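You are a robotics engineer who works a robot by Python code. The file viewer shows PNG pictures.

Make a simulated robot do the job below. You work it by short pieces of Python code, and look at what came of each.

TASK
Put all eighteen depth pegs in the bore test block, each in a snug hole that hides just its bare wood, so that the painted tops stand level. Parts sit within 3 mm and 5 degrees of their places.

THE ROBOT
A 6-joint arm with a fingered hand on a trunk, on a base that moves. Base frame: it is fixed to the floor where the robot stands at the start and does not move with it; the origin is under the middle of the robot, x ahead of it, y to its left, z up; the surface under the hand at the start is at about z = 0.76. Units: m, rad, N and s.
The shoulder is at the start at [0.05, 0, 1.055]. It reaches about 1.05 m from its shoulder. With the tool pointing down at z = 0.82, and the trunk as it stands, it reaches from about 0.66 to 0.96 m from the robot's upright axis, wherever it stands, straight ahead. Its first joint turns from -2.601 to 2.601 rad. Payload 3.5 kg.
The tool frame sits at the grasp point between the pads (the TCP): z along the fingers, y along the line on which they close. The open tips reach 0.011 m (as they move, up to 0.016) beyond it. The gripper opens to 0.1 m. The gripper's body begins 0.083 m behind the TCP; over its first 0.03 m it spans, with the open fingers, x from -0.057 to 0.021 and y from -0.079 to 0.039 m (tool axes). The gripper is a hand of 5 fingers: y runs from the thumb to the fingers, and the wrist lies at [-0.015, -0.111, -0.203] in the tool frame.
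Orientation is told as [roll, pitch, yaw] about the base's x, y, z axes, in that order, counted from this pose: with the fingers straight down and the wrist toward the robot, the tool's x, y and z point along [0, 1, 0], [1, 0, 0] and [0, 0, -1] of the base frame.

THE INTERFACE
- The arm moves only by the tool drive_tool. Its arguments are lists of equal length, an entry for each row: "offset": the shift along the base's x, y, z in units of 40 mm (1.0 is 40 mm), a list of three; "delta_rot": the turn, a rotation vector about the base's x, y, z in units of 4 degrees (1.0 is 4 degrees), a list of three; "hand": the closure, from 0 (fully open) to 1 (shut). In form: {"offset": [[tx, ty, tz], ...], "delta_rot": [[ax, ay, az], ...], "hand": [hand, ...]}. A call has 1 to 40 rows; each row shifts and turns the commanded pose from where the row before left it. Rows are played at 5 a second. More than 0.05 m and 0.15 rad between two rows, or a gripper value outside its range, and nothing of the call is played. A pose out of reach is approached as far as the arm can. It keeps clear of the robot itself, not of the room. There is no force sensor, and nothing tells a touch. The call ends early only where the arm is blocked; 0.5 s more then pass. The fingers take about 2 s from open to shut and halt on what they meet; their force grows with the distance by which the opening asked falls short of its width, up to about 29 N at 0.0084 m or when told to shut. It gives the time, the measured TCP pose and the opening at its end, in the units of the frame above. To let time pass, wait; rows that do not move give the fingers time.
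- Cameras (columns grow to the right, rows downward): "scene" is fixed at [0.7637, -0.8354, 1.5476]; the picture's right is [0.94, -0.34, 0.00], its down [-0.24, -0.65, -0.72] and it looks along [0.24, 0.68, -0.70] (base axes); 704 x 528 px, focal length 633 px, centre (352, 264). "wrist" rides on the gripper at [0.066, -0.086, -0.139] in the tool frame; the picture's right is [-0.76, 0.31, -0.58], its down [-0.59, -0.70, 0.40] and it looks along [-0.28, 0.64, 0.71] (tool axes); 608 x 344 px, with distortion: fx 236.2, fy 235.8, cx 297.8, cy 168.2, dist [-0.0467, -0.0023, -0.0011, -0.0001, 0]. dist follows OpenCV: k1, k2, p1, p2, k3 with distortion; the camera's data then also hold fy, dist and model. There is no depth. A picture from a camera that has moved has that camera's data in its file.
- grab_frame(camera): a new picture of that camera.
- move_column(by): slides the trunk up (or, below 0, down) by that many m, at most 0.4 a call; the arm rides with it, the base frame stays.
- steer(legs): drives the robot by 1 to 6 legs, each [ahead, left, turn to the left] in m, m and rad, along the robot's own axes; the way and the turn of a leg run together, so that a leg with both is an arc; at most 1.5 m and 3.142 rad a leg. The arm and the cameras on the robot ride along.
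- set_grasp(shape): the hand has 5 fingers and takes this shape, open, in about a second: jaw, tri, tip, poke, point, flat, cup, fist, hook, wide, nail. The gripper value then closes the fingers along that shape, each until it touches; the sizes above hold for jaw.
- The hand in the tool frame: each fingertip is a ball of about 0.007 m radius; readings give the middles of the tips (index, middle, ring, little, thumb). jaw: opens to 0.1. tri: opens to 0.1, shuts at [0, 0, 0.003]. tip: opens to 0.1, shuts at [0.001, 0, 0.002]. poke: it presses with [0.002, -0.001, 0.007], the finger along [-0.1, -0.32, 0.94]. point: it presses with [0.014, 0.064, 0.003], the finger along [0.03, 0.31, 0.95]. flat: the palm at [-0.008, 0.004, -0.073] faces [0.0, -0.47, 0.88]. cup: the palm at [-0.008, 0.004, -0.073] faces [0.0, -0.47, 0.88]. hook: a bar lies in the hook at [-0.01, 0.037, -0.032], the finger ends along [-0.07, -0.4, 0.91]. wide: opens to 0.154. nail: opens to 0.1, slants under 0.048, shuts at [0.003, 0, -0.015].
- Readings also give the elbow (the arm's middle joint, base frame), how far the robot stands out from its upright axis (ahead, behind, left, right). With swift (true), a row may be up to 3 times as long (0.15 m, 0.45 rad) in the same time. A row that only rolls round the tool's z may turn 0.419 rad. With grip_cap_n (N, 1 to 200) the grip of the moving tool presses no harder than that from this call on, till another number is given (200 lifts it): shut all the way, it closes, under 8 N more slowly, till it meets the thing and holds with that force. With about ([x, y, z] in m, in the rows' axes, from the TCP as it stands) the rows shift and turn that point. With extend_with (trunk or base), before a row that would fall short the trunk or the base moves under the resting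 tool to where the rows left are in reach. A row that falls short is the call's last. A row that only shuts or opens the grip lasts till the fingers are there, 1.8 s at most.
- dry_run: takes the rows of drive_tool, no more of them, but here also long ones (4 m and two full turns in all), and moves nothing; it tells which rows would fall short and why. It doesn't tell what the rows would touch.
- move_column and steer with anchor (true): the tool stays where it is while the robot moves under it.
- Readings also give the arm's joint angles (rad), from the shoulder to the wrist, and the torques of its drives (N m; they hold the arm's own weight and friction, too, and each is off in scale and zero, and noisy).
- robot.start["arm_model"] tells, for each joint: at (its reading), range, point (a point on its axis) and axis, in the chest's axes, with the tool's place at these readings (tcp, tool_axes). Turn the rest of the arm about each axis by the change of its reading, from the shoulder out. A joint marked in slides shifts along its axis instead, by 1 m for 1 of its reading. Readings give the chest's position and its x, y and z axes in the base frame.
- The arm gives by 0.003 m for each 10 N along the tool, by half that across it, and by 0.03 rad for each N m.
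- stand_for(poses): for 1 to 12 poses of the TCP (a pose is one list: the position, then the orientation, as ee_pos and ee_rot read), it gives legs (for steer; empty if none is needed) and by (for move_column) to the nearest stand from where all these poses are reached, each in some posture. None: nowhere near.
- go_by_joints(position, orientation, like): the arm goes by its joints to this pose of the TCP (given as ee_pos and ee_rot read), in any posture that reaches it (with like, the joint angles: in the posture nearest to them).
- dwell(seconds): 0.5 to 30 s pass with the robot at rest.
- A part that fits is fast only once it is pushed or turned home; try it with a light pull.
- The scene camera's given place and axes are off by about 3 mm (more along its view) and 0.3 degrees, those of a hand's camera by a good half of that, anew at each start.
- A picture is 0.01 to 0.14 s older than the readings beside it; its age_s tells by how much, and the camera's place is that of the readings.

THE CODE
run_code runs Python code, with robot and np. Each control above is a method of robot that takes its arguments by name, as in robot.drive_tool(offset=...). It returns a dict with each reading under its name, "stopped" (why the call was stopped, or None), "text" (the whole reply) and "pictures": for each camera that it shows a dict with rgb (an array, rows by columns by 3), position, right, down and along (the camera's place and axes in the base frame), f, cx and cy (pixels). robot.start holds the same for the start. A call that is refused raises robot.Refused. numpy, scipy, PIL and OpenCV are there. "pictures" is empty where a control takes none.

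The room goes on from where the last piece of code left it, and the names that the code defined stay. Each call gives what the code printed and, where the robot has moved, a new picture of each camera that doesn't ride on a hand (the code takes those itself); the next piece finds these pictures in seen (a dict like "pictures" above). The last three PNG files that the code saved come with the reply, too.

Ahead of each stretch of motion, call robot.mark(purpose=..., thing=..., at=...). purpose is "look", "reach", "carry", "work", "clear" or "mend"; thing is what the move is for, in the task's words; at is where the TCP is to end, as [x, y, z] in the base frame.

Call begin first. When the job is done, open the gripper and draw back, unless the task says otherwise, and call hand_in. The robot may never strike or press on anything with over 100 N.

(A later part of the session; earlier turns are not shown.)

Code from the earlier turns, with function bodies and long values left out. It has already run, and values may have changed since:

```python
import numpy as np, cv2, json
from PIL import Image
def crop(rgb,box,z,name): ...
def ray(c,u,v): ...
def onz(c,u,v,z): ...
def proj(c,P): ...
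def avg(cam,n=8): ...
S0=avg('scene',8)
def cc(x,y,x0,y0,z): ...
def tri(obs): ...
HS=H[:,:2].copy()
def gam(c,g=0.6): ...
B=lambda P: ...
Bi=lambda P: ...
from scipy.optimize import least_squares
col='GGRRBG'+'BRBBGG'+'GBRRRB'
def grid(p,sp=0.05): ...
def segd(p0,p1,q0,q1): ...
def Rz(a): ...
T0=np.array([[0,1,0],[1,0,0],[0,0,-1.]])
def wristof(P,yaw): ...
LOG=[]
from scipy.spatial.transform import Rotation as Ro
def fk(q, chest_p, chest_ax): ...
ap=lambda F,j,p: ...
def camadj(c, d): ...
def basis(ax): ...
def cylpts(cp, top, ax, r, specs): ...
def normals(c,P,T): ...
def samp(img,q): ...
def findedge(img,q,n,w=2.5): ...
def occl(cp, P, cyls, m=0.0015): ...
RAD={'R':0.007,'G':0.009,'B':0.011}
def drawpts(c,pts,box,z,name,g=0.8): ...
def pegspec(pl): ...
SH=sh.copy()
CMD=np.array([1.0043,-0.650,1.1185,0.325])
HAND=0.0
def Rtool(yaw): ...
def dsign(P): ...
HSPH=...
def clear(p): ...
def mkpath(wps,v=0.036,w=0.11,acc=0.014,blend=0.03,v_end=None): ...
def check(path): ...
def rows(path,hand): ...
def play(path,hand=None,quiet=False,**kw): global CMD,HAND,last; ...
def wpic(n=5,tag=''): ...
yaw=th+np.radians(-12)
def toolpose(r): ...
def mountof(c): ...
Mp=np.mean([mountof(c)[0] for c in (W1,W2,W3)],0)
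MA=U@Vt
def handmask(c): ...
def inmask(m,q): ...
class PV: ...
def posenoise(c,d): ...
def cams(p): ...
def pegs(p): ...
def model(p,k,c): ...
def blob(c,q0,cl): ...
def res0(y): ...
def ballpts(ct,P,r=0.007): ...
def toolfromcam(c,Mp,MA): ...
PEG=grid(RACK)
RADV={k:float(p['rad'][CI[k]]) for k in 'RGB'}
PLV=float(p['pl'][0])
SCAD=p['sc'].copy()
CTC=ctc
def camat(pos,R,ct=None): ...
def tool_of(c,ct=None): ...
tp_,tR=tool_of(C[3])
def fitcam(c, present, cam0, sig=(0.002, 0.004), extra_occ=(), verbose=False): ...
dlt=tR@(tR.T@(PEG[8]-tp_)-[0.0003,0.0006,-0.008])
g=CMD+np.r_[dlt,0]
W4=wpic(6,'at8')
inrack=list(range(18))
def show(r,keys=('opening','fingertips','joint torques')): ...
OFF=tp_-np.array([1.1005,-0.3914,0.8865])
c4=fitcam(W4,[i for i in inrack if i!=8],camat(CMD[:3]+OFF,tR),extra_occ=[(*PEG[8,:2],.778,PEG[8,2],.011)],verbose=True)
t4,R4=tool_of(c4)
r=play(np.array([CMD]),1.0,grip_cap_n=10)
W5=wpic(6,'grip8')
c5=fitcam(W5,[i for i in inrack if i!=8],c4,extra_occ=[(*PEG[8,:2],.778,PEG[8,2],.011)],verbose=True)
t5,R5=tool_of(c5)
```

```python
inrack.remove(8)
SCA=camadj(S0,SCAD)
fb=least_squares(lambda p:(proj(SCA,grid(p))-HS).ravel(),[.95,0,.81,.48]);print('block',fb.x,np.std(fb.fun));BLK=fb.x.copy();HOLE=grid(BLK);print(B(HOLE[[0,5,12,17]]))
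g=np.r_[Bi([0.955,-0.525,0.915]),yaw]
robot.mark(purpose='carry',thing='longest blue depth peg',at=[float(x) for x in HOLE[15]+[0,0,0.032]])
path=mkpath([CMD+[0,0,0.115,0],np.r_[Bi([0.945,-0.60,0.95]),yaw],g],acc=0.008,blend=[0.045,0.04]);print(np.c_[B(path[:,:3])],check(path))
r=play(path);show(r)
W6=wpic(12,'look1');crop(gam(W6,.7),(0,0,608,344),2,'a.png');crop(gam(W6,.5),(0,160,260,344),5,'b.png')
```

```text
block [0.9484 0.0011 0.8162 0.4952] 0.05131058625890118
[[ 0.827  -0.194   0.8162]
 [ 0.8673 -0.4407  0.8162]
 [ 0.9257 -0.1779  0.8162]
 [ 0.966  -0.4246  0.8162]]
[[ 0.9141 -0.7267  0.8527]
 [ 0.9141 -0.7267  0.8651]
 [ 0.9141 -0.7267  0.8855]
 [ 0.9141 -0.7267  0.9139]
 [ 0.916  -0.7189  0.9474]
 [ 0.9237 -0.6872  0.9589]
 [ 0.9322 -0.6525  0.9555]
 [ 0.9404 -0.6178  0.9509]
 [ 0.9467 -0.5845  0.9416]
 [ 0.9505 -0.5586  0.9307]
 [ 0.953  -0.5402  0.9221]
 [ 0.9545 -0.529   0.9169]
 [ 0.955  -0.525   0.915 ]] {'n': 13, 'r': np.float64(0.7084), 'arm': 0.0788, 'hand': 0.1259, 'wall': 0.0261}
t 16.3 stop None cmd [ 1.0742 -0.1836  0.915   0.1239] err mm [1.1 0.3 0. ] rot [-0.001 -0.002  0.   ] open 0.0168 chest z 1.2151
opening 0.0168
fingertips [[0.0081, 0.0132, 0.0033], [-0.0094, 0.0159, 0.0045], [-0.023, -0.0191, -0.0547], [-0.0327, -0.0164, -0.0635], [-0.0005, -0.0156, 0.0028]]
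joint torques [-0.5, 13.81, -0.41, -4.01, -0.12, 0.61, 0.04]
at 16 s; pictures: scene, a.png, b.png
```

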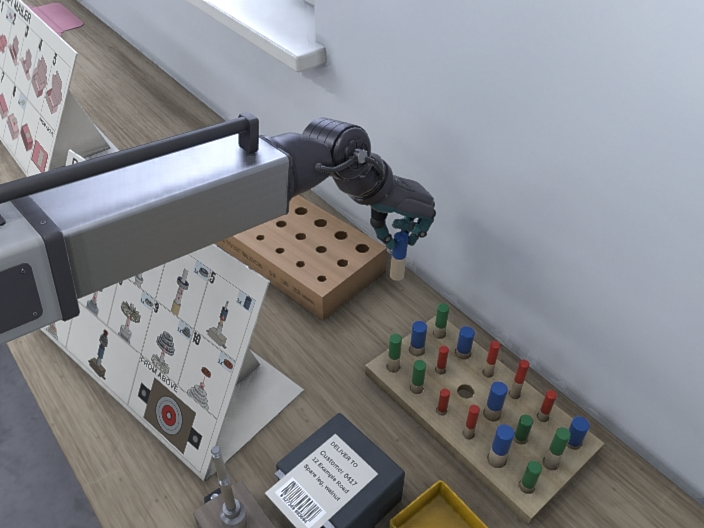

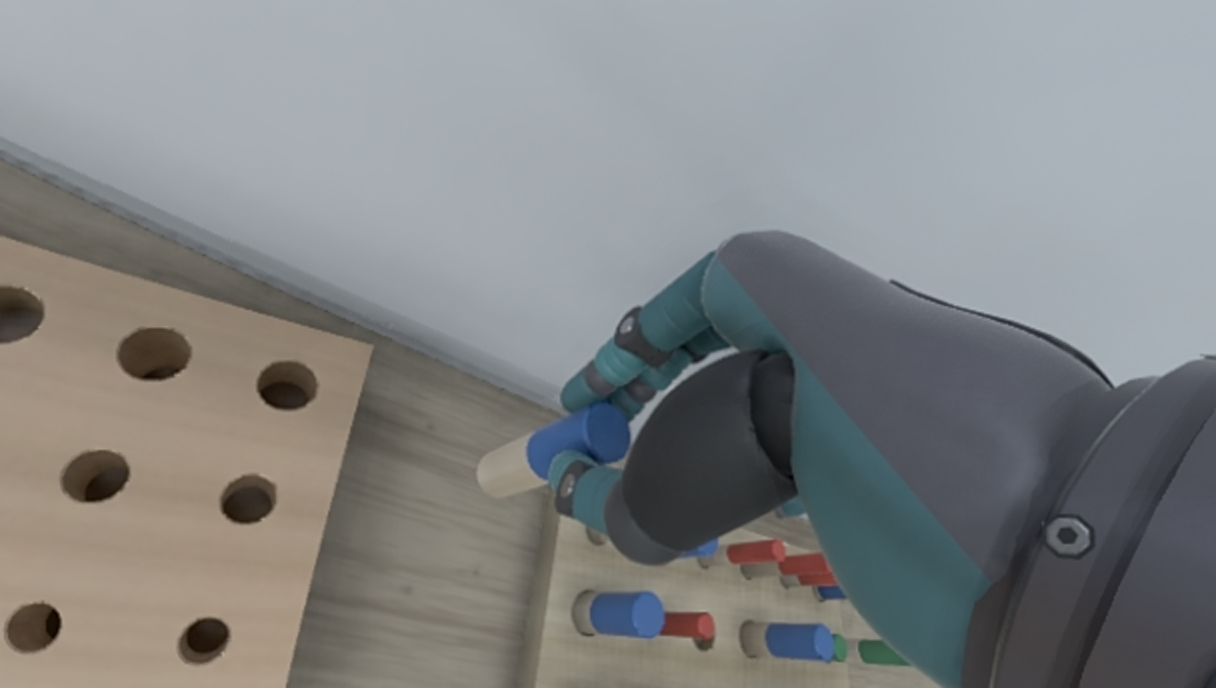

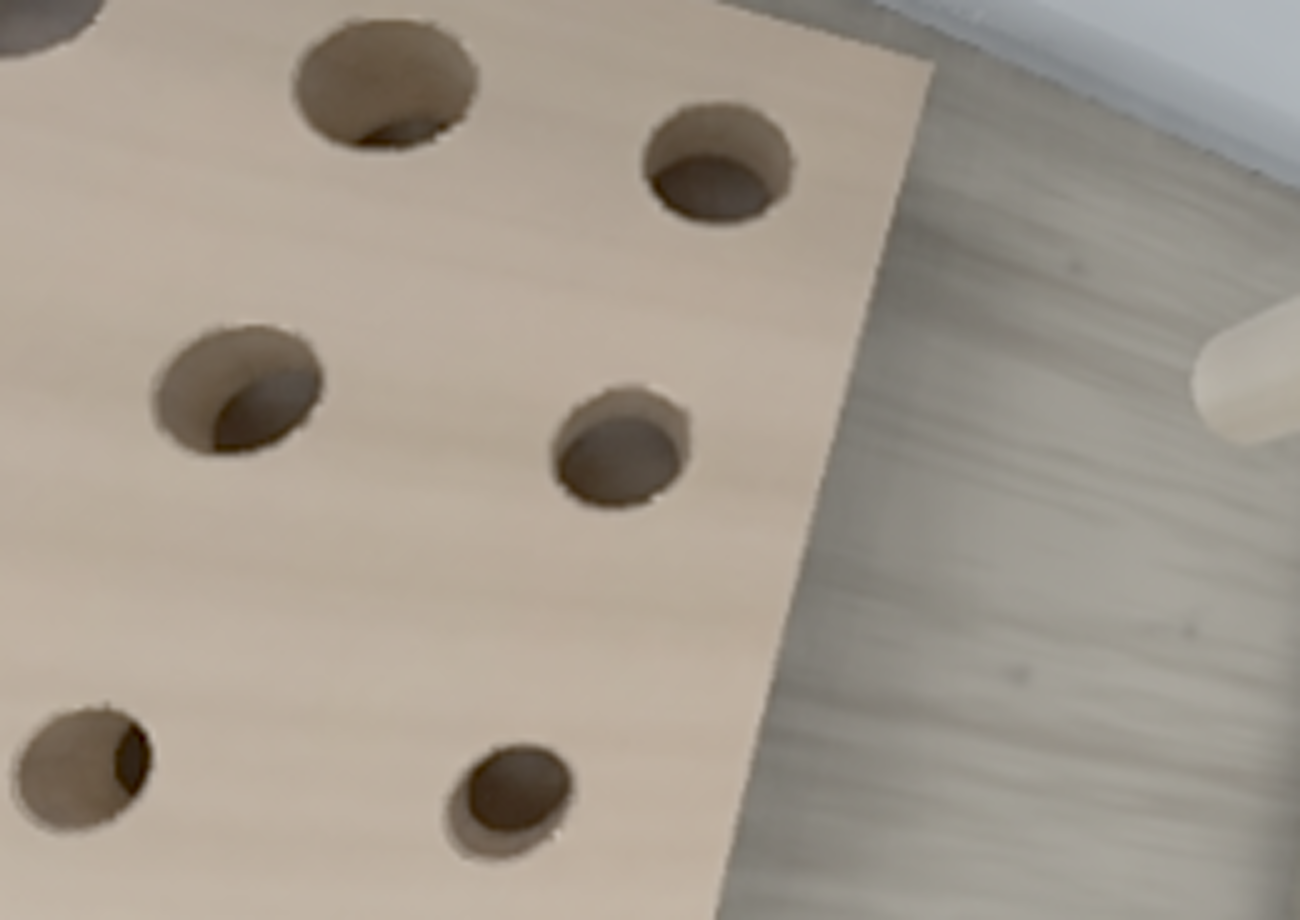

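```python
HR=np.array([0.0073,0.0093,0.0113])
placed={}   # hole -> peg
def circ(cen,r,n=28):
    a=np.linspace(0,2*np.pi,n,endpoint=False)[:,None];return cen+r*np.c_[np.cos(a),np.sin(a),0*a],np.c_[-np.sin(a),np.cos(a),0*a]
def pegmask(c,pg):
    m=np.zeros((344,608),np.uint8)
    if pg is not None:
        top,ax,r,L=pg;P=np.vstack([cylpts(CTC['position'],top,ax,r+0.002,[('all',s_,0,16)])[0] for s_ in(0,L+0.001)])
        cv2.fillConvexPoly(m,cv2.convexHull(proj(CTC,P).astype(np.float32)).round().astype(np.int32),1)
    return m
def blockocc(): return [(HOLE[h,0],HOLE[h,1],HOLE[h,2],HOLE[h,2]+0.04,HR[h//6]) for h in placed]
def fitblock(c,cam0,pg=None,sig=(0.002,0.003),verbose=True,freeR=False,ws=(5,3,1.8,1.4),usepegs=True):
    hm=handmask(c)|pegmask(c,pg);sg=np.array([sig[0]]*3+[sig[1]]*3+[0.001 if freeR else 1e-7]*3);y=np.zeros(9)
    for w in ws:
        cam=camadj(cam0,y*sg);P=[];T=[];Rd=[];RI=[];WT=[]
        for h in range(18):
            if h in placed:
                if not usepegs: continue
                a,b=cylpts(cam['position'],HOLE[h]+[0,0,PLV],[0,0,1],RADV['RGB'[h//6]],pegspec(PLV)[:3]);rd=0*a;wt=0.35
                ok=~occl(cam['position'],a,[o for o,k in zip(blockocc(),placed) if k!=h])
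            else:
                a,b=circ(HOLE[h],HR[h//6]);rd=(a-HOLE[h])/HR[h//6];ok=~occl(cam['position'],a,blockocc());wt=1
            P.append(a[ok]);T.append(b[ok]);Rd.append(rd[ok]);RI+=[h//6]*ok.sum();WT+=[wt]*ok.sum()
        P=np.vstack(P);T=np.vstack(T);Rd=np.vstack(Rd);RI=np.array(RI);WT=np.array(WT)
        fr_=((P-cam['position'])@cam['along']>0.05)&((P-cam['position'])@cam['along']/np.linalg.norm(P-cam['position'],axis=1)>0.5);P,T,Rd,RI,WT=P[fr_],T[fr_],Rd[fr_],RI[fr_],WT[fr_]
        q,n=normals(cam,P,T);e,gq=findedge(c['rgbf'],q,n,w);ok=(gq>6)&~inmask(hm,q)
        P,e,n,Rd,RI,WT=P[ok],e[ok],n[ok],Rd[ok],RI[ok],WT[ok]
        def res(y):
            x=y*sg;r_=((proj(camadj(cam0,x),P+Rd*x[6:][RI][:,None])-e)*n).sum(1)/0.35*WT;return np.r_[r_/(1+(r_/2)**2)**.25/1.5,y]
        f=least_squares(res,y);y=f.x
    if verbose: print('blockfit',len(P),round(float(np.std(f.fun[:-9])*.525),3),np.round((y*sg)[:9 if freeR else 6]*1000,2))
    return camadj(cam0,y*sg)
def depthscan(c,cam,h):
    ds=np.arange(0.006,0.056,0.00025);out=[];g=np.log(c['rgbf'].mean(2,keepdims=True)+3);r=HR[h//6];cp=cam['position']
    for d in ds:
        P,T=circ(HOLE[h]-[0,0,d],r,120);t=(HOLE[h,2]-P[:,2])/(cp[2]-P[:,2]);X=P+t[:,None]*(cp-P)
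        vis=(np.linalg.norm(X[:,:2]-HOLE[h,:2],axis=1)<r-0.0012)&~occl(cp,X,blockocc())
        q=proj(cam,P);qc=proj(cam,HOLE[h]-[0,0,d]);n=q-qc;n/=np.linalg.norm(n,axis=1)[:,None]
        vis&=(q[:,0]>2)&(q[:,0]<605)&(q[:,1]>2)&(q[:,1]<341)
        out.append((np.mean((samp(g,q+n*.8)-samp(g,q-n*.8))[vis]) if vis.sum()>=5 else 0,vis.sum()))
    out=np.array(out);k=out[:,0].argmax();return ds[k],out[k,0],int(out[k,1]),ds[out[:,1]>=5].max() if (out[:,1]>=5).any() else 0
DEP={h:[] for h in range(18)}
def depths(c,cam,name='a.png',box=(0,100,300,344)):
    pts=[];hm=handmask(c)
    for h in range(18):
        if h in placed or (HOLE[h]-cam['position'])@cam['along']<0.1: continue
        q=proj(cam,HOLE[h])
        if not(0<q[0,0]<600 and 0<q[0,1]<344) or inmask(hm,q)[0]: continue
        d,sc_,n,mx=depthscan(c,cam,h);v=cam['position']-HOLE[h]
        print(h,'depth %.1f score %.2f n %d max %.0f angle %.0f'%(d*1000,sc_,n,mx*1000,np.degrees(np.arctan2(np.hypot(*v[:2]),v[2]))))
        DEP[h].append((d,sc_,n,c['tag']));pts.append((proj(cam,circ(HOLE[h],HR[h//6])[0]),(255,255,0)))
        if sc_>0.12: pts.append((proj(cam,circ(HOLE[h]-[0,0,d],HR[h//6])[0]),(0,255,255)))
    drawpts(c,pts,box,5,name,.5)
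Rn=lambda yaw:Rz(yaw-0.1239)@R5
PG=(np.array([-0.002,0,-0.0068]),np.array([0,0,-1.]),0.011,0.087)
c6=fitblock(W6,camat(CMD[:3],Rn(CMD[3])),PG,freeR=True,sig=(0.003,0.003));t6,R6=tool_of(c6);print(t6-CMD[:3],Ro.from_matrix(R6@T0.T).as_euler('xyz'))
depths(W6,c6)
```

```text
blockfit 176 0.232 [ 0.07  0.09  0.37 -0.83 -0.97  1.04  0.2   0.27  0.55]
[ 0.     -0.0001 -0.0004] [-0.001  -0.008   0.1243]
4 depth 48.0 score 1.10 n 26 max 56 angle 13
5 depth 37.8 score 1.03 n 49 max 56 angle 4
10 depth 35.5 score 0.47 n 40 max 56 angle 15
11 depth 27.5 score 0.47 n 49 max 56 angle 8
15 depth 15.8 score 0.22 n 18 max 41 angle 29
16 depth 46.0 score 0.52 n 24 max 56 angle 23
17 depth 27.5 score 0.55 n 43 max 56 angle 19
at 16 s; pictures: a.png
```

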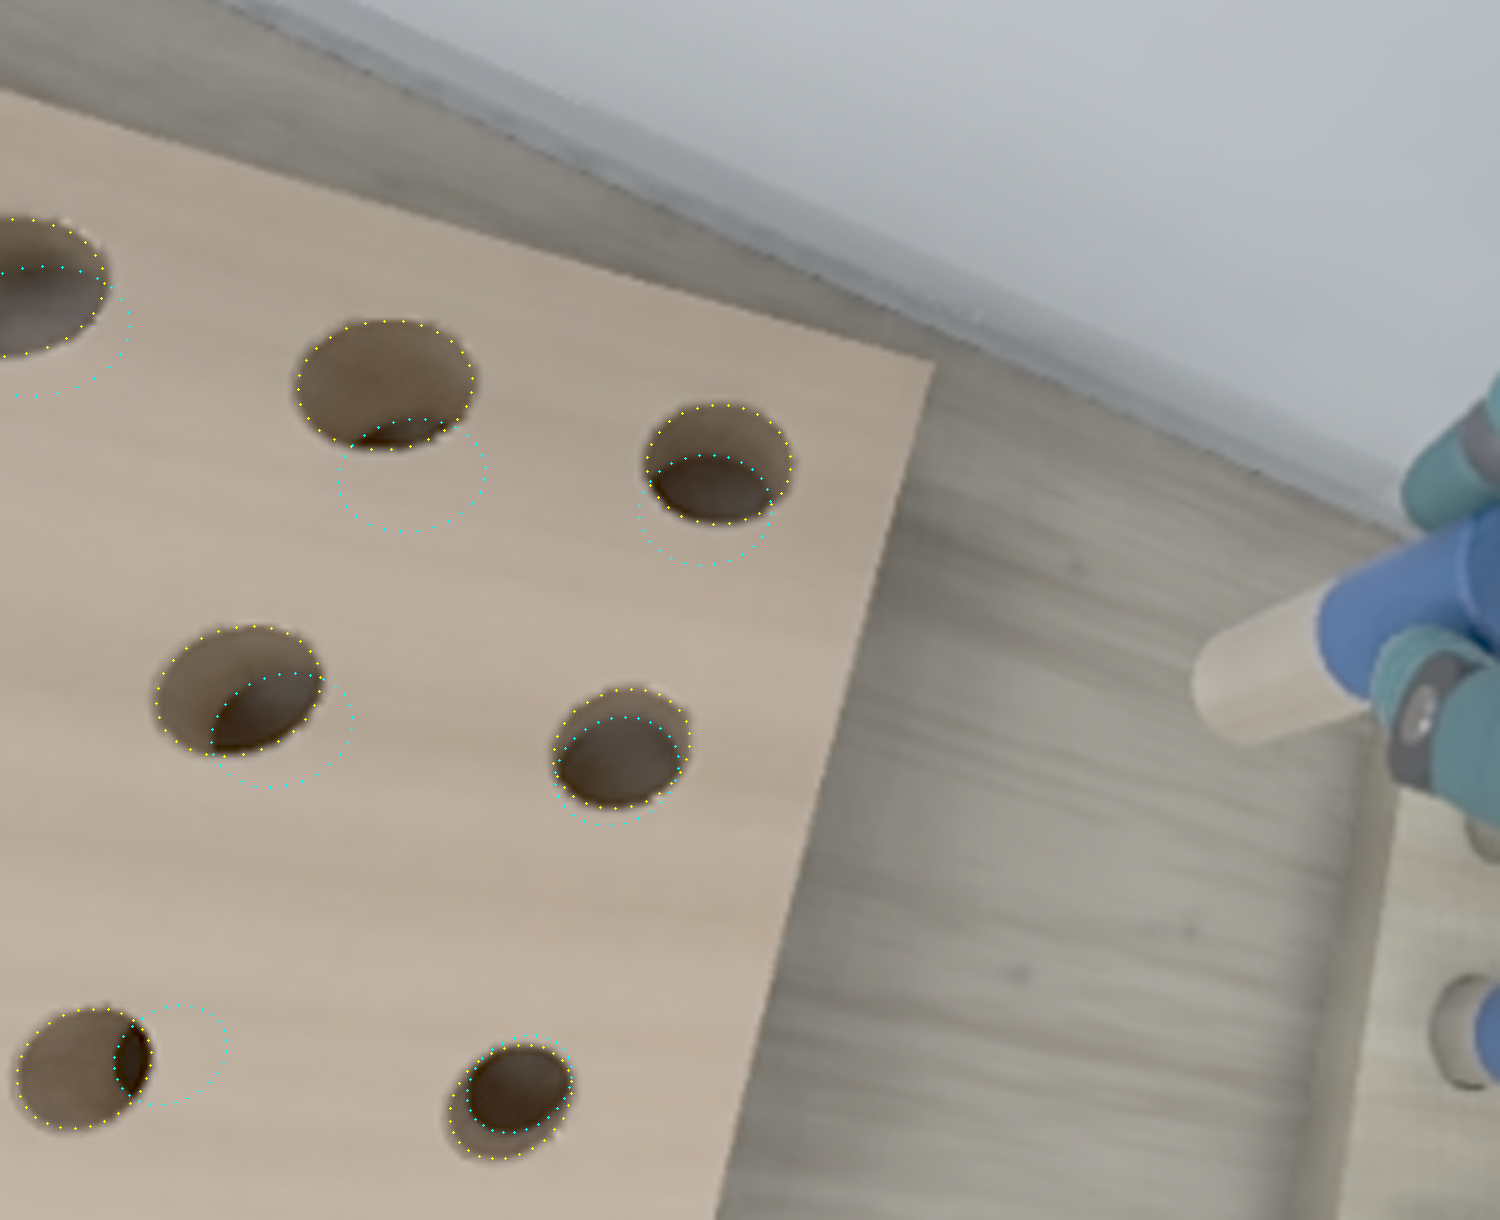

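```python
def spic(n=3):
    c=camadj(avg('scene',n),SCAD);c['rgbf']=c['rgbf'].astype(np.float32);return c
def teal(a): return ((a[...,1]>1.15*a[...,0])&(a[...,2]>1.15*a[...,0])&(np.abs(a[...,2]-a[...,1])<0.22*a[...,1]))
def heldspec(Lb,wrist=True,vis=None):
    L=PLV+Lb;e=L-0.003 if vis is None else min(L-0.003,vis)
    sp=[('L',0.004 if wrist else 0.02,e,22),('Rr',0.004 if wrist else 0.02,e,22),('near',PLV,0.8,9)]
    if vis is None or vis>L: sp.append(('near',L,0.8,11))
    if wrist: sp+=[('far',0.0003,0.85,11)]
    return sp
def fitheld(c,cl,Lb,x0,sg,S=None,tpose=None,freeL=False,name=None,vis=None,verbose=True):
    # x: peg point at tool z=0 (x,y), top z, slopes dx/dz, dy/dz, bare length
    r=RADV[cl];x0=np.r_[x0,Lb];sg=np.r_[sg,0.004 if freeL else 1e-6];y=np.zeros(6)
    def geo(x):
        ax=-np.array([x[3],x[4],1.]);return np.array([x[0]+x[3]*x[2],x[1]+x[4]*x[2],x[2]]),ax/np.linalg.norm(ax)
    cams_=[CTC];imgs=[c['rgbf']]
    m=np.zeros((344,608),np.uint8);ft=np.array(c['r']['fingertips']);q=proj(CTC,ft[4])[0]
    cv2.circle(m,(int(round(q[0])),int(round(q[1]))),15,1,-1);cv2.line(m,(int(q[0]),int(q[1])+3),(318,256),1,30);cv2.ellipse(m,(358,234),(62,44),-52,0,360,1,-1)
    masks=[m]
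    if S is not None:
        t,R=tpose;o=dict(S);o['position']=R.T@(S['position']-t)
        for k in('right','down','along'):o[k]=R.T@S[k]
        cams_.append(o);imgs.append(S['rgbf'])
        a=S['rgbf'];ms=teal(a)|((a.max(2)<90)&(a.max(2)-a.min(2)<16)&(a[...,2]>=a[...,0]))|((a[...,2]>a[...,0]+2)&(a[...,2]<1.3*a[...,0])&(a.max(2)<150))
        ms=cv2.morphologyEx(ms.astype(np.uint8),cv2.MORPH_OPEN,np.ones((3,3),np.uint8));masks.append(cv2.dilate(ms,np.ones((5,5),np.uint8)))
    def mod(x,k):
        top,ax=geo(x);sp=heldspec(x[5],k==0,vis);P,T=cylpts(cams_[k]['position'],top,ax,r,sp);return P,T
    for w in(4,3,2,1.4,1.3):
        x=x0+y*sg;obs=[]
        for k in range(len(cams_)):
            P,T=mod(x,k);q,n=normals(cams_[k],P,T);e,gq=findedge(imgs[k],q,n,w if k==0 else min(w,2));obs.append(((gq>3)&~inmask(masks[k],q),e,n,np.clip(gq/10,0.4,1)))
        def res(y):
            x=x0+y*sg;o=[]
            for k,(ok,e,n,wt) in enumerate(obs):
                r_=(((proj(cams_[k],mod(x,k)[0])-e)*n).sum(1)*wt)[ok]/0.3;o.append(r_/(1+(r_/1.5)**2)**.35/(1.5 if k==0 else 2.5))
            return np.r_[np.concatenate(o),y]
        f=least_squares(res,y);y=f.x
    x=x0+y*sg;top,ax=geo(x);bot=top-ax*(PLV+x[5]);sd=np.sqrt(np.diag(np.linalg.inv(f.jac.T@f.jac)))*sg
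    if verbose: print('held xy,ztop',np.round(x[:3]*1000,1),'tilt deg',np.round(np.degrees(x[3:5]),2),'bare',round(x[5]*1000,1),'bottom',np.round(bot*1000,1),'n',[int(o[0].sum()) for o in obs],'rms',round(float(np.std(f.fun[:-6])*.45),2),'sd',np.round(sd[:5]*1000,1))
    ims=[]
    for k,(ok,e,n,wt) in enumerate(obs):
        q=proj(cams_[k],mod(x,k)[0]);cq=q.mean(0).astype(int)
        if k==0: ims.append(drawpts(c,[(q[ok],(255,255,0)),(q[~ok],(255,0,0))],(220,170,330,270),6,None,.6))
        else: ims.append(cv2.resize(drawpts(S,[(q[ok],(255,255,0)),(q[~ok],(255,0,0))],(cq[0]-25,cq[1]-42,cq[0]+25,cq[1]+33),8,None,.7),(400,600)))
    if name: Image.fromarray(np.hstack(ims)).save(name)
    return dict(x=x[:5],top=top,ax=ax,bot=bot,Lb=x[5],im=np.hstack(ims))
S6=spic(4)
h1=fitheld(W6,'B',0.046,[-0.002,0,-0.0068,0,0],[.0015,.001,.001,.05,.05],freeL=True)
h2=fitheld(W6,'B',0.046,[-0.002,0,-0.0068,0,0],[.0015,.001,.001,.05,.05],S6,(t6,R6),freeL=True,name='a.png')
print('axis in base',R6@h2['ax'])
crop(gam(S6,.8),(370,215,430,290),12,'b.png');crop(gam(W6,.8),(230,200,290,260),14,'c.png')
```

```text
held xy,ztop [-2.8 -0.2 -7.3] tilt deg [ 2.75 -1.42] bare 44.7 bottom [ 0.8 -2.1 75.9] n [57] rms 0.26 sd [ 0.5  0.5  0.7 10.1 11.1]
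held xy,ztop [-2.9 -0.2 -6.9] tilt deg [ 2.04 -0.61] bare 47.3 bottom [-0. -1. 79.] n [56, 38] rms 0.24 sd [0.3 0.4 0.5 6.  7. ]
axis in base [ 0.0069 -0.0341  0.9994]
at 16 s; pictures: a.png, b.png, c.png
```

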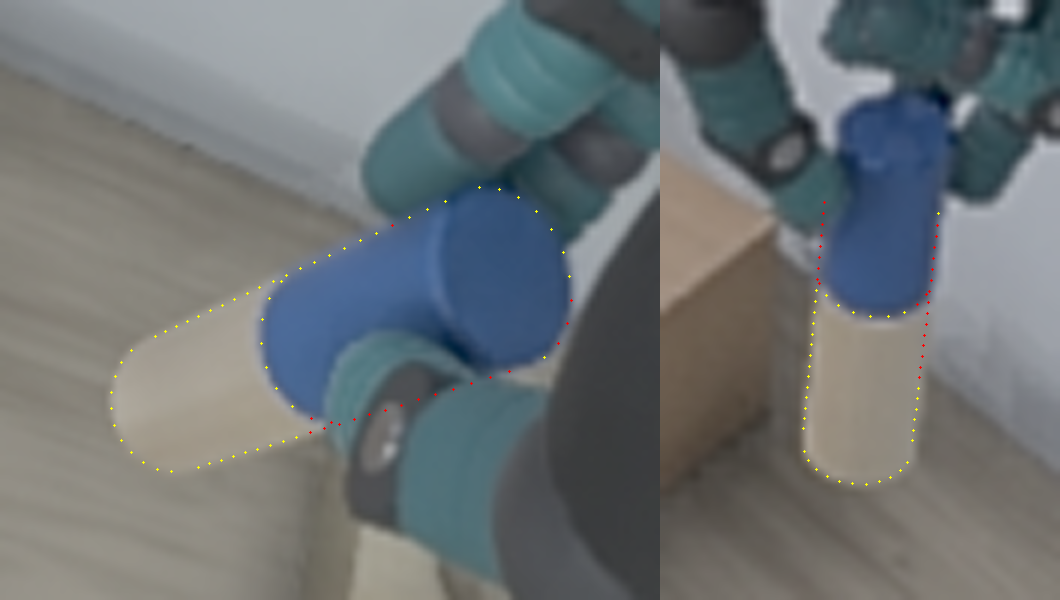

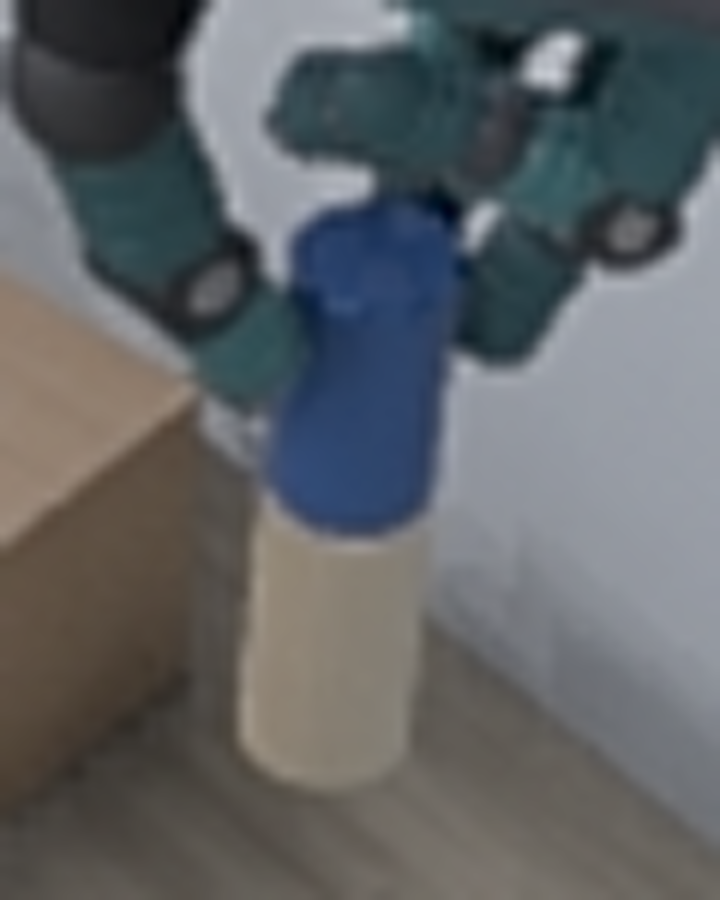

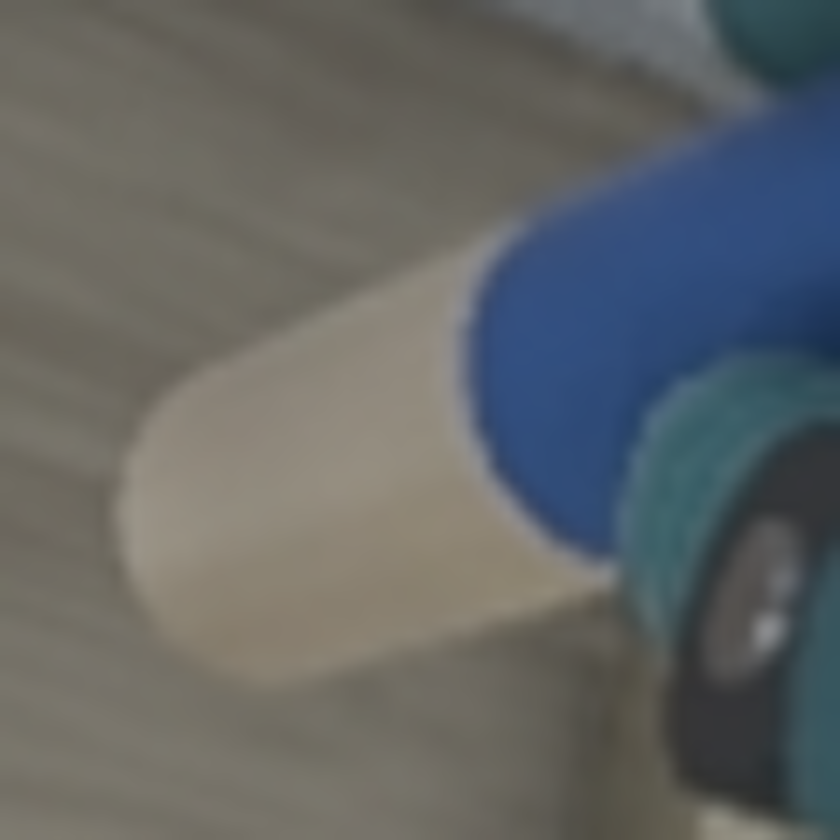

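```python
CMD=np.r_[CMD,0,0] if len(CMD)==4 else CMD
def Rcmd(p): return Ro.from_rotvec([p[4],p[5],0]).as_matrix()@Rz(p[3])@T0
SAG=Rtool(0.1239).T@R6      # true attitude = commanded * SAG
def clear(p):
    R=Rcmd(p);w=p[:3]+R@np.array([-0.015,-0.111,-0.203]);r=np.linalg.norm(w-SH);u=(w-SH)/r;l=np.cross([0,0,1],u);l/=np.linalg.norm(l);up=np.cross(u,l)
    t=np.linspace(0.3,r-0.09,70)[:,None];h=np.where(t>0.37,0.038,0.047)
    A=np.vstack([SH+u*t-up*h+l*h*k for k in(-1,-.5,0,.5,1)]+[SH+u*t+l*h*k for k in(-1,1)])
    ca=dsign(A).min();cb=(dsign(SH+u*np.linspace(0.3,r,80)[:,None])-0.038).min()
    Hs=p[:3]+HSPH[:,:3]@R.T
    return dict(r=r,arm=min(ca,cb),hand=(dsign(Hs)-HSPH[:,3]).min(),wall=(1.028-B(Hs)[:,0]-HSPH[:,3]).min())
def mkpath(wps,v=0.036,w=0.11,acc=0.014,blend=0.03,v_end=None):
    W=np.array([CMD]+[np.array(x,float) for x in wps]);sc=np.array([1,1,1,v/w,0.1,0.1])
    X=W*sc;keep=np.r_[True,np.linalg.norm(np.diff(X,axis=0),axis=1)>1e-6];X=X[keep]
    if len(X)<2: return W[-1:]
    pts=[X[0]]
    for k in range(1,len(X)-1):
        a,b=X[k-1]-X[k],X[k+1]-X[k];la,lb=np.linalg.norm(a),np.linalg.norm(b)
        bl=blend[k-1] if np.ndim(blend) else blend;b0,b1=bl if np.ndim(bl) else (bl,bl)
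        p0=X[k]+a/la*min(b0,la*(0.9 if k==1 else 0.5));p2=X[k]+b/lb*min(b1,lb*(0.9 if k==len(X)-2 else 0.5))
        for t in np.linspace(0,1,15): pts.append((1-t)**2*p0+2*t*(1-t)*X[k]+t*t*p2)
    pts.append(X[-1]);pts=np.array(pts);S=np.r_[0,np.cumsum(np.linalg.norm(np.diff(pts,axis=0),axis=1))];L=S[-1]
    ss=np.linspace(0,L,2001);mid=(ss[1:]+ss[:-1])/2
    vv=np.minimum(v,np.minimum(np.sqrt(2*acc*mid),np.sqrt(2*(v_end or acc)*(L-mid))));tt=np.r_[0,np.cumsum(np.diff(ss)/vv)]
    n=max(1,int(np.ceil(tt[-1])));sk=np.interp(np.arange(1,n+1)*tt[-1]/n,tt,ss)
    return np.stack([np.interp(sk,S,pts[:,k]) for k in range(6)],1)/sc
def rows(path,hand):
    full=np.vstack([CMD,path]);d=np.diff(full,axis=0);Rs=[Rcmd(p) for p in full]
    hand=np.full(len(path),hand) if np.ndim(hand)==0 else np.array(hand)
    return dict(offset=(d[:,:3]/0.04).tolist(),delta_rot=[(np.degrees(Ro.from_matrix(b@a.T).as_rotvec())/4).tolist() for a,b in zip(Rs[:-1],Rs[1:])],hand=[float(h) for h in hand])
def play(path,hand=None,quiet=False,**kw):
    global CMD,HAND,last
    hand=HAND if hand is None else hand
    ck=check(path)
    assert ck['r']<0.808 and ck['arm']>0.010 and ck['hand']>0.015 and ck['wall']>0.008,ck
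    rw=rows(path,hand);r=robot.drive_tool(**rw,**kw)
    CMD=np.array(path[-1],float).copy();HAND=rw['hand'][-1];last=r
    LOG.append({**{k:v for k,v in r.items() if k!='pictures'},'cmd':CMD.copy(),'hand':HAND})
    if not quiet or r['stopped']: print('t',r['time'],'cmd',CMD,'err mm',np.round((np.array(r['ee_pos'])-CMD[:3])*1000,1),'rot',np.round(Ro.from_matrix(toolpose(r)[1]@Rcmd(CMD).T).as_rotvec(),3),'open',r['opening'],'chest z',r['chest position'][2],'clr',ck['arm'],ck['wall'])
    if r['stopped']: print(r['text']);raise RuntimeError('stopped')
    return r
def poseFor(held,yaw,P,off=np.zeros(3),sag=None,gain=1.0):
    # commanded pose that puts the peg's bottom at P with the peg upright
    sag=SAG if sag is None else sag
    a=Rtool(yaw)@sag@held['ax'];rv=np.cross(a,[0,0,1.])*gain
    p=np.r_[0,0,0,yaw,rv[0],rv[1]];p[:3]=np.array(P)-Rcmd(p)@sag@held['bot']-off;return p
HR=np.array([0.0075,0.00955,0.0117])
g=poseFor(h2,yaw,HOLE[16]+[0,0,0.006],t6-CMD[:3]);print(g)
robot.mark(purpose='carry',thing='longest blue depth peg',at=[float(x) for x in g[:3]-[0,0,0.052]])
path=mkpath([g+[0,0,0.014,0,0,0],g],acc=0.01,blend=0.03,v_end=0.006);print(B(path[:,:3]),check(path))
r=play(path);show(r)
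W7=wpic(10,'hover16');S7=spic(4)
PG=(h2['top'],h2['ax'],0.011,0.087)
c7=fitblock(W7,camat(CMD[:3],Rcmd(CMD)@SAG),PG,freeR=True);t7,R7=tool_of(c7);print(t7-CMD[:3],Ro.from_matrix(R7@(Rcmd(CMD)@SAG).T).as_rotvec())
depths(W7,c7)
h3=fitheld(W7,'B',0.047,h2['x'],[.001,.001,.001,.03,.03],S7,(t7,R7),name='b.png')
print('bottom - hole',(t7+R7@h3['bot']-HOLE[16])*1000,'axis',R7@h3['ax'])
```

```text
[ 1.0278 -0.0381  0.9015  0.1239 -0.0341 -0.0069]
[[ 0.9551 -0.5205  0.915 ]
 [ 0.9554 -0.5076  0.9151]
 [ 0.9559 -0.4863  0.9151]
 [ 0.9567 -0.4572  0.9152]
 [ 0.9573 -0.4293  0.9153]
 [ 0.9579 -0.4065  0.9154]
 [ 0.9583 -0.3887  0.9146]
 [ 0.9586 -0.3766  0.9106]
 [ 0.9587 -0.3725  0.9043]
 [ 0.9587 -0.3724  0.9015]] {'n': 10, 'r': np.float64(0.7441), 'arm': 0.0734, 'hand': 0.1332, 'wall': 0.0243}
t 18.9 cmd [ 1.0278 -0.0381  0.9015  0.1239 -0.0341 -0.0069] err mm [-0.4 -0.4  1. ] rot [ 0.006 -0.001 -0.001] open 0.0154 chest z 1.2151 clr 0.0734 0.0243
opening 0.0154
fingertips [[0.0089, 0.0131, 0.0029], [-0.0078, 0.0165, 0.0033], [-0.023, -0.0191, -0.0547], [-0.0327, -0.0164, -0.0635], [-0.0013, -0.0166, 0.0028]]
joint torques [-0.43, 14.39, -0.36, -4.61, -0.35, 0.57, 0.03]
blockfit 222 0.254 [-0.43 -0.02 -0.65  1.33 -4.    4.08 -0.    0.01  0.14]
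[-0.0008  0.0012 -0.0002] [ 0.0058  0.0009 -0.0005]
7 depth 25.0 score 0.42 n 47 max 56 angle 12
8 depth 41.5 score 0.79 n 74 max 56 angle 1
9 depth 17.5 score 0.29 n 47 max 56 angle 13
10 depth 35.8 score 0.65 n 20 max 42 angle 25
11 depth 12.8 score 0.08 n 39 max 27 angle 35
13 depth 41.5 score 0.33 n 39 max 56 angle 18
14 depth 22.0 score 0.30 n 50 max 56 angle 14
15 depth 16.5 score 0.16 n 48 max 56 angle 19
16 depth 37.0 score 0.66 n 24 max 46 angle 28
held xy,ztop [-3.  -0.3 -6.4] tilt deg [-0.25  0.26] bare 47.0 bottom [-3.4  0.  79.2] n [56, 42] rms 0.24 sd [0.2 0.3 0.4 3.8 3.8]
bottom - hole [ 0.5789 -1.4003  6.0445] axis [-0.0191  0.032   0.9993]
at 19 s; pictures: scene, a.png, b.png
```

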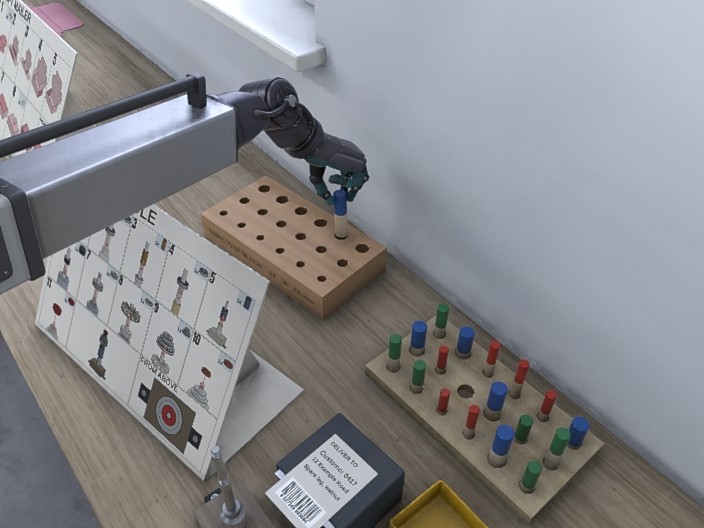

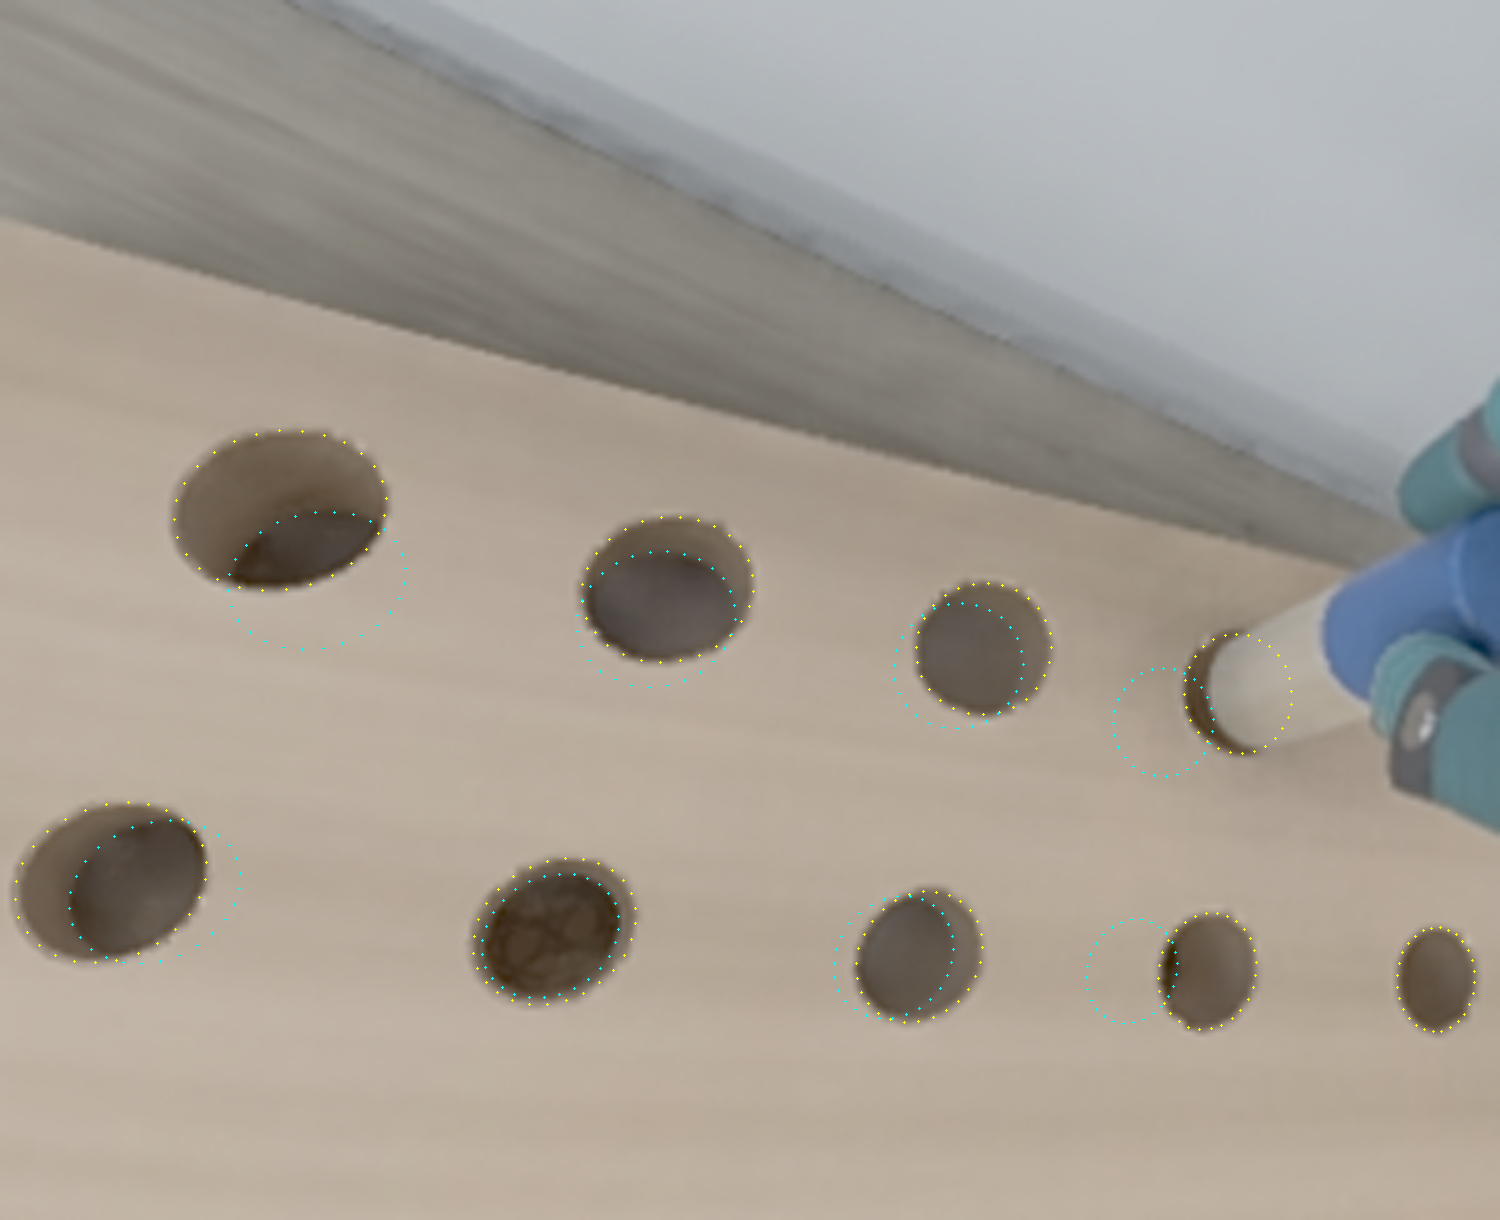

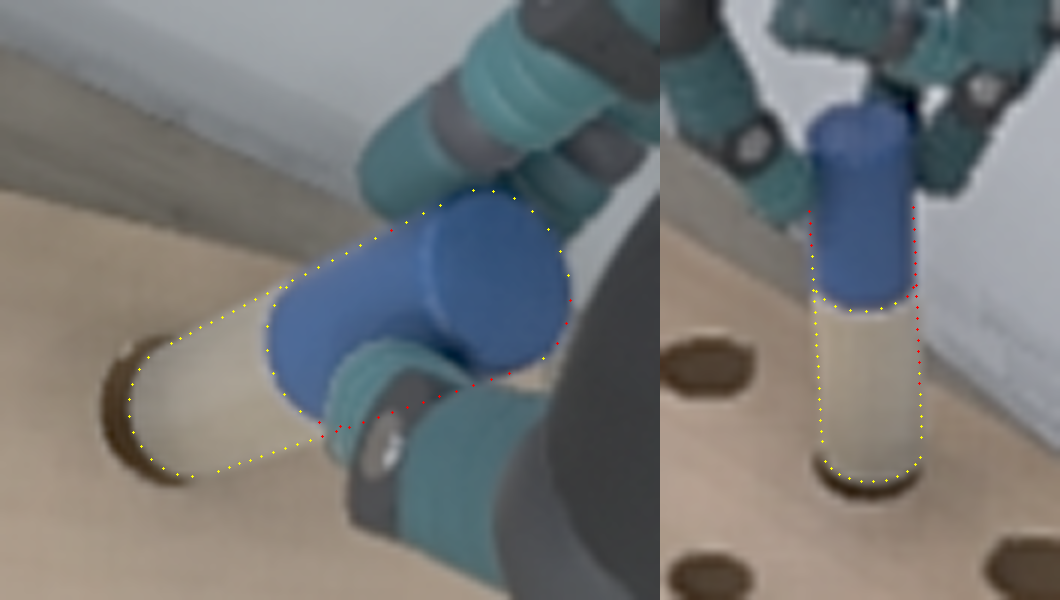

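```python
def measure(h,cl,Lb,x0,sg=(.001,.001,.001,.03,.03),vis=None,name='b.png',off=np.zeros(3),tag='',scene=True,n=6):
    global Wc,Sc
    Wc=wpic(n,tag);Sc=spic(3) if scene else None
    x0=np.array(x0,float);pg=(np.array([x0[0],x0[1],x0[2]]),-np.array([x0[3],x0[4],1.]),RADV[cl]+0.002,PLV+Lb)
    c=fitblock(Wc,camat(CMD[:3]+off,Rcmd(CMD)@SAG),pg);t,R=tool_of(c)
    hh=fitheld(Wc,cl,Lb,x0,sg,Sc,(t,R),name=name,vis=vis)
    hh.update(t=t,R=R,cam=c,err=t+R@hh['bot']-HOLE[h],axw=R@hh['ax'],off=t-CMD[:3],W=Wc,S=Sc)
    print('tool-cmd',np.round(hh['off']*1000,1),'rot',np.round(Ro.from_matrix(R@(Rcmd(CMD)@SAG).T).as_rotvec(),4),'| foot-hole',np.round(hh['err']*1000,2),'lean deg',np.round(np.degrees(hh['axw'][:2]),2),'top over block',round((t+R@hh['top']-HOLE[h])[2]*1000,1))
    return hh
e=t7+R7@h3['bot']-HOLE[16]
g=CMD+np.r_[-e[0],-e[1],-0.0045,0,0,0]
r=play(mkpath([g],v=0.004,acc=0.006));show(r)
h4=measure(16,'B',0.047,h3['x'])
```

```text
t 19.8 cmd [ 1.0272 -0.0367  0.897   0.1239 -0.0341 -0.0069] err mm [ 0.4 -0.8  1.7] rot [ 0.002 -0.001 -0.001] open 0.0154 chest z 1.2151 clr 0.07 0.0243
opening 0.0154
fingertips [[0.0089, 0.0131, 0.0029], [-0.0078, 0.0165, 0.0033], [-0.023, -0.0191, -0.0547], [-0.0327, -0.0164, -0.0635], [-0.0013, -0.0166, 0.0028]]
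joint torques [-1.18, 14.03, -0.35, -4.85, -0.41, 0.52, 0.13]
blockfit 221 0.286 [-0.16  0.08 -0.36 -2.2  -3.03  0.67]
held xy,ztop [-3.5  0.2 -5.8] tilt deg [ 1.16 -0.81] bare 47.0 bottom [-1.9 -0.9 79.8] n [55, 42] rms 0.26 sd [0.3 0.3 0.4 4.4 4.3]
tool-cmd [-0.9  0.3 -0.3] rot [ 0.0015  0.0034 -0.0006] | foot-hole [-1.38  0.08  0.87] lean deg [0.29 0.81] top over block 86.5
at 20 s; pictures: scene, b.png
```

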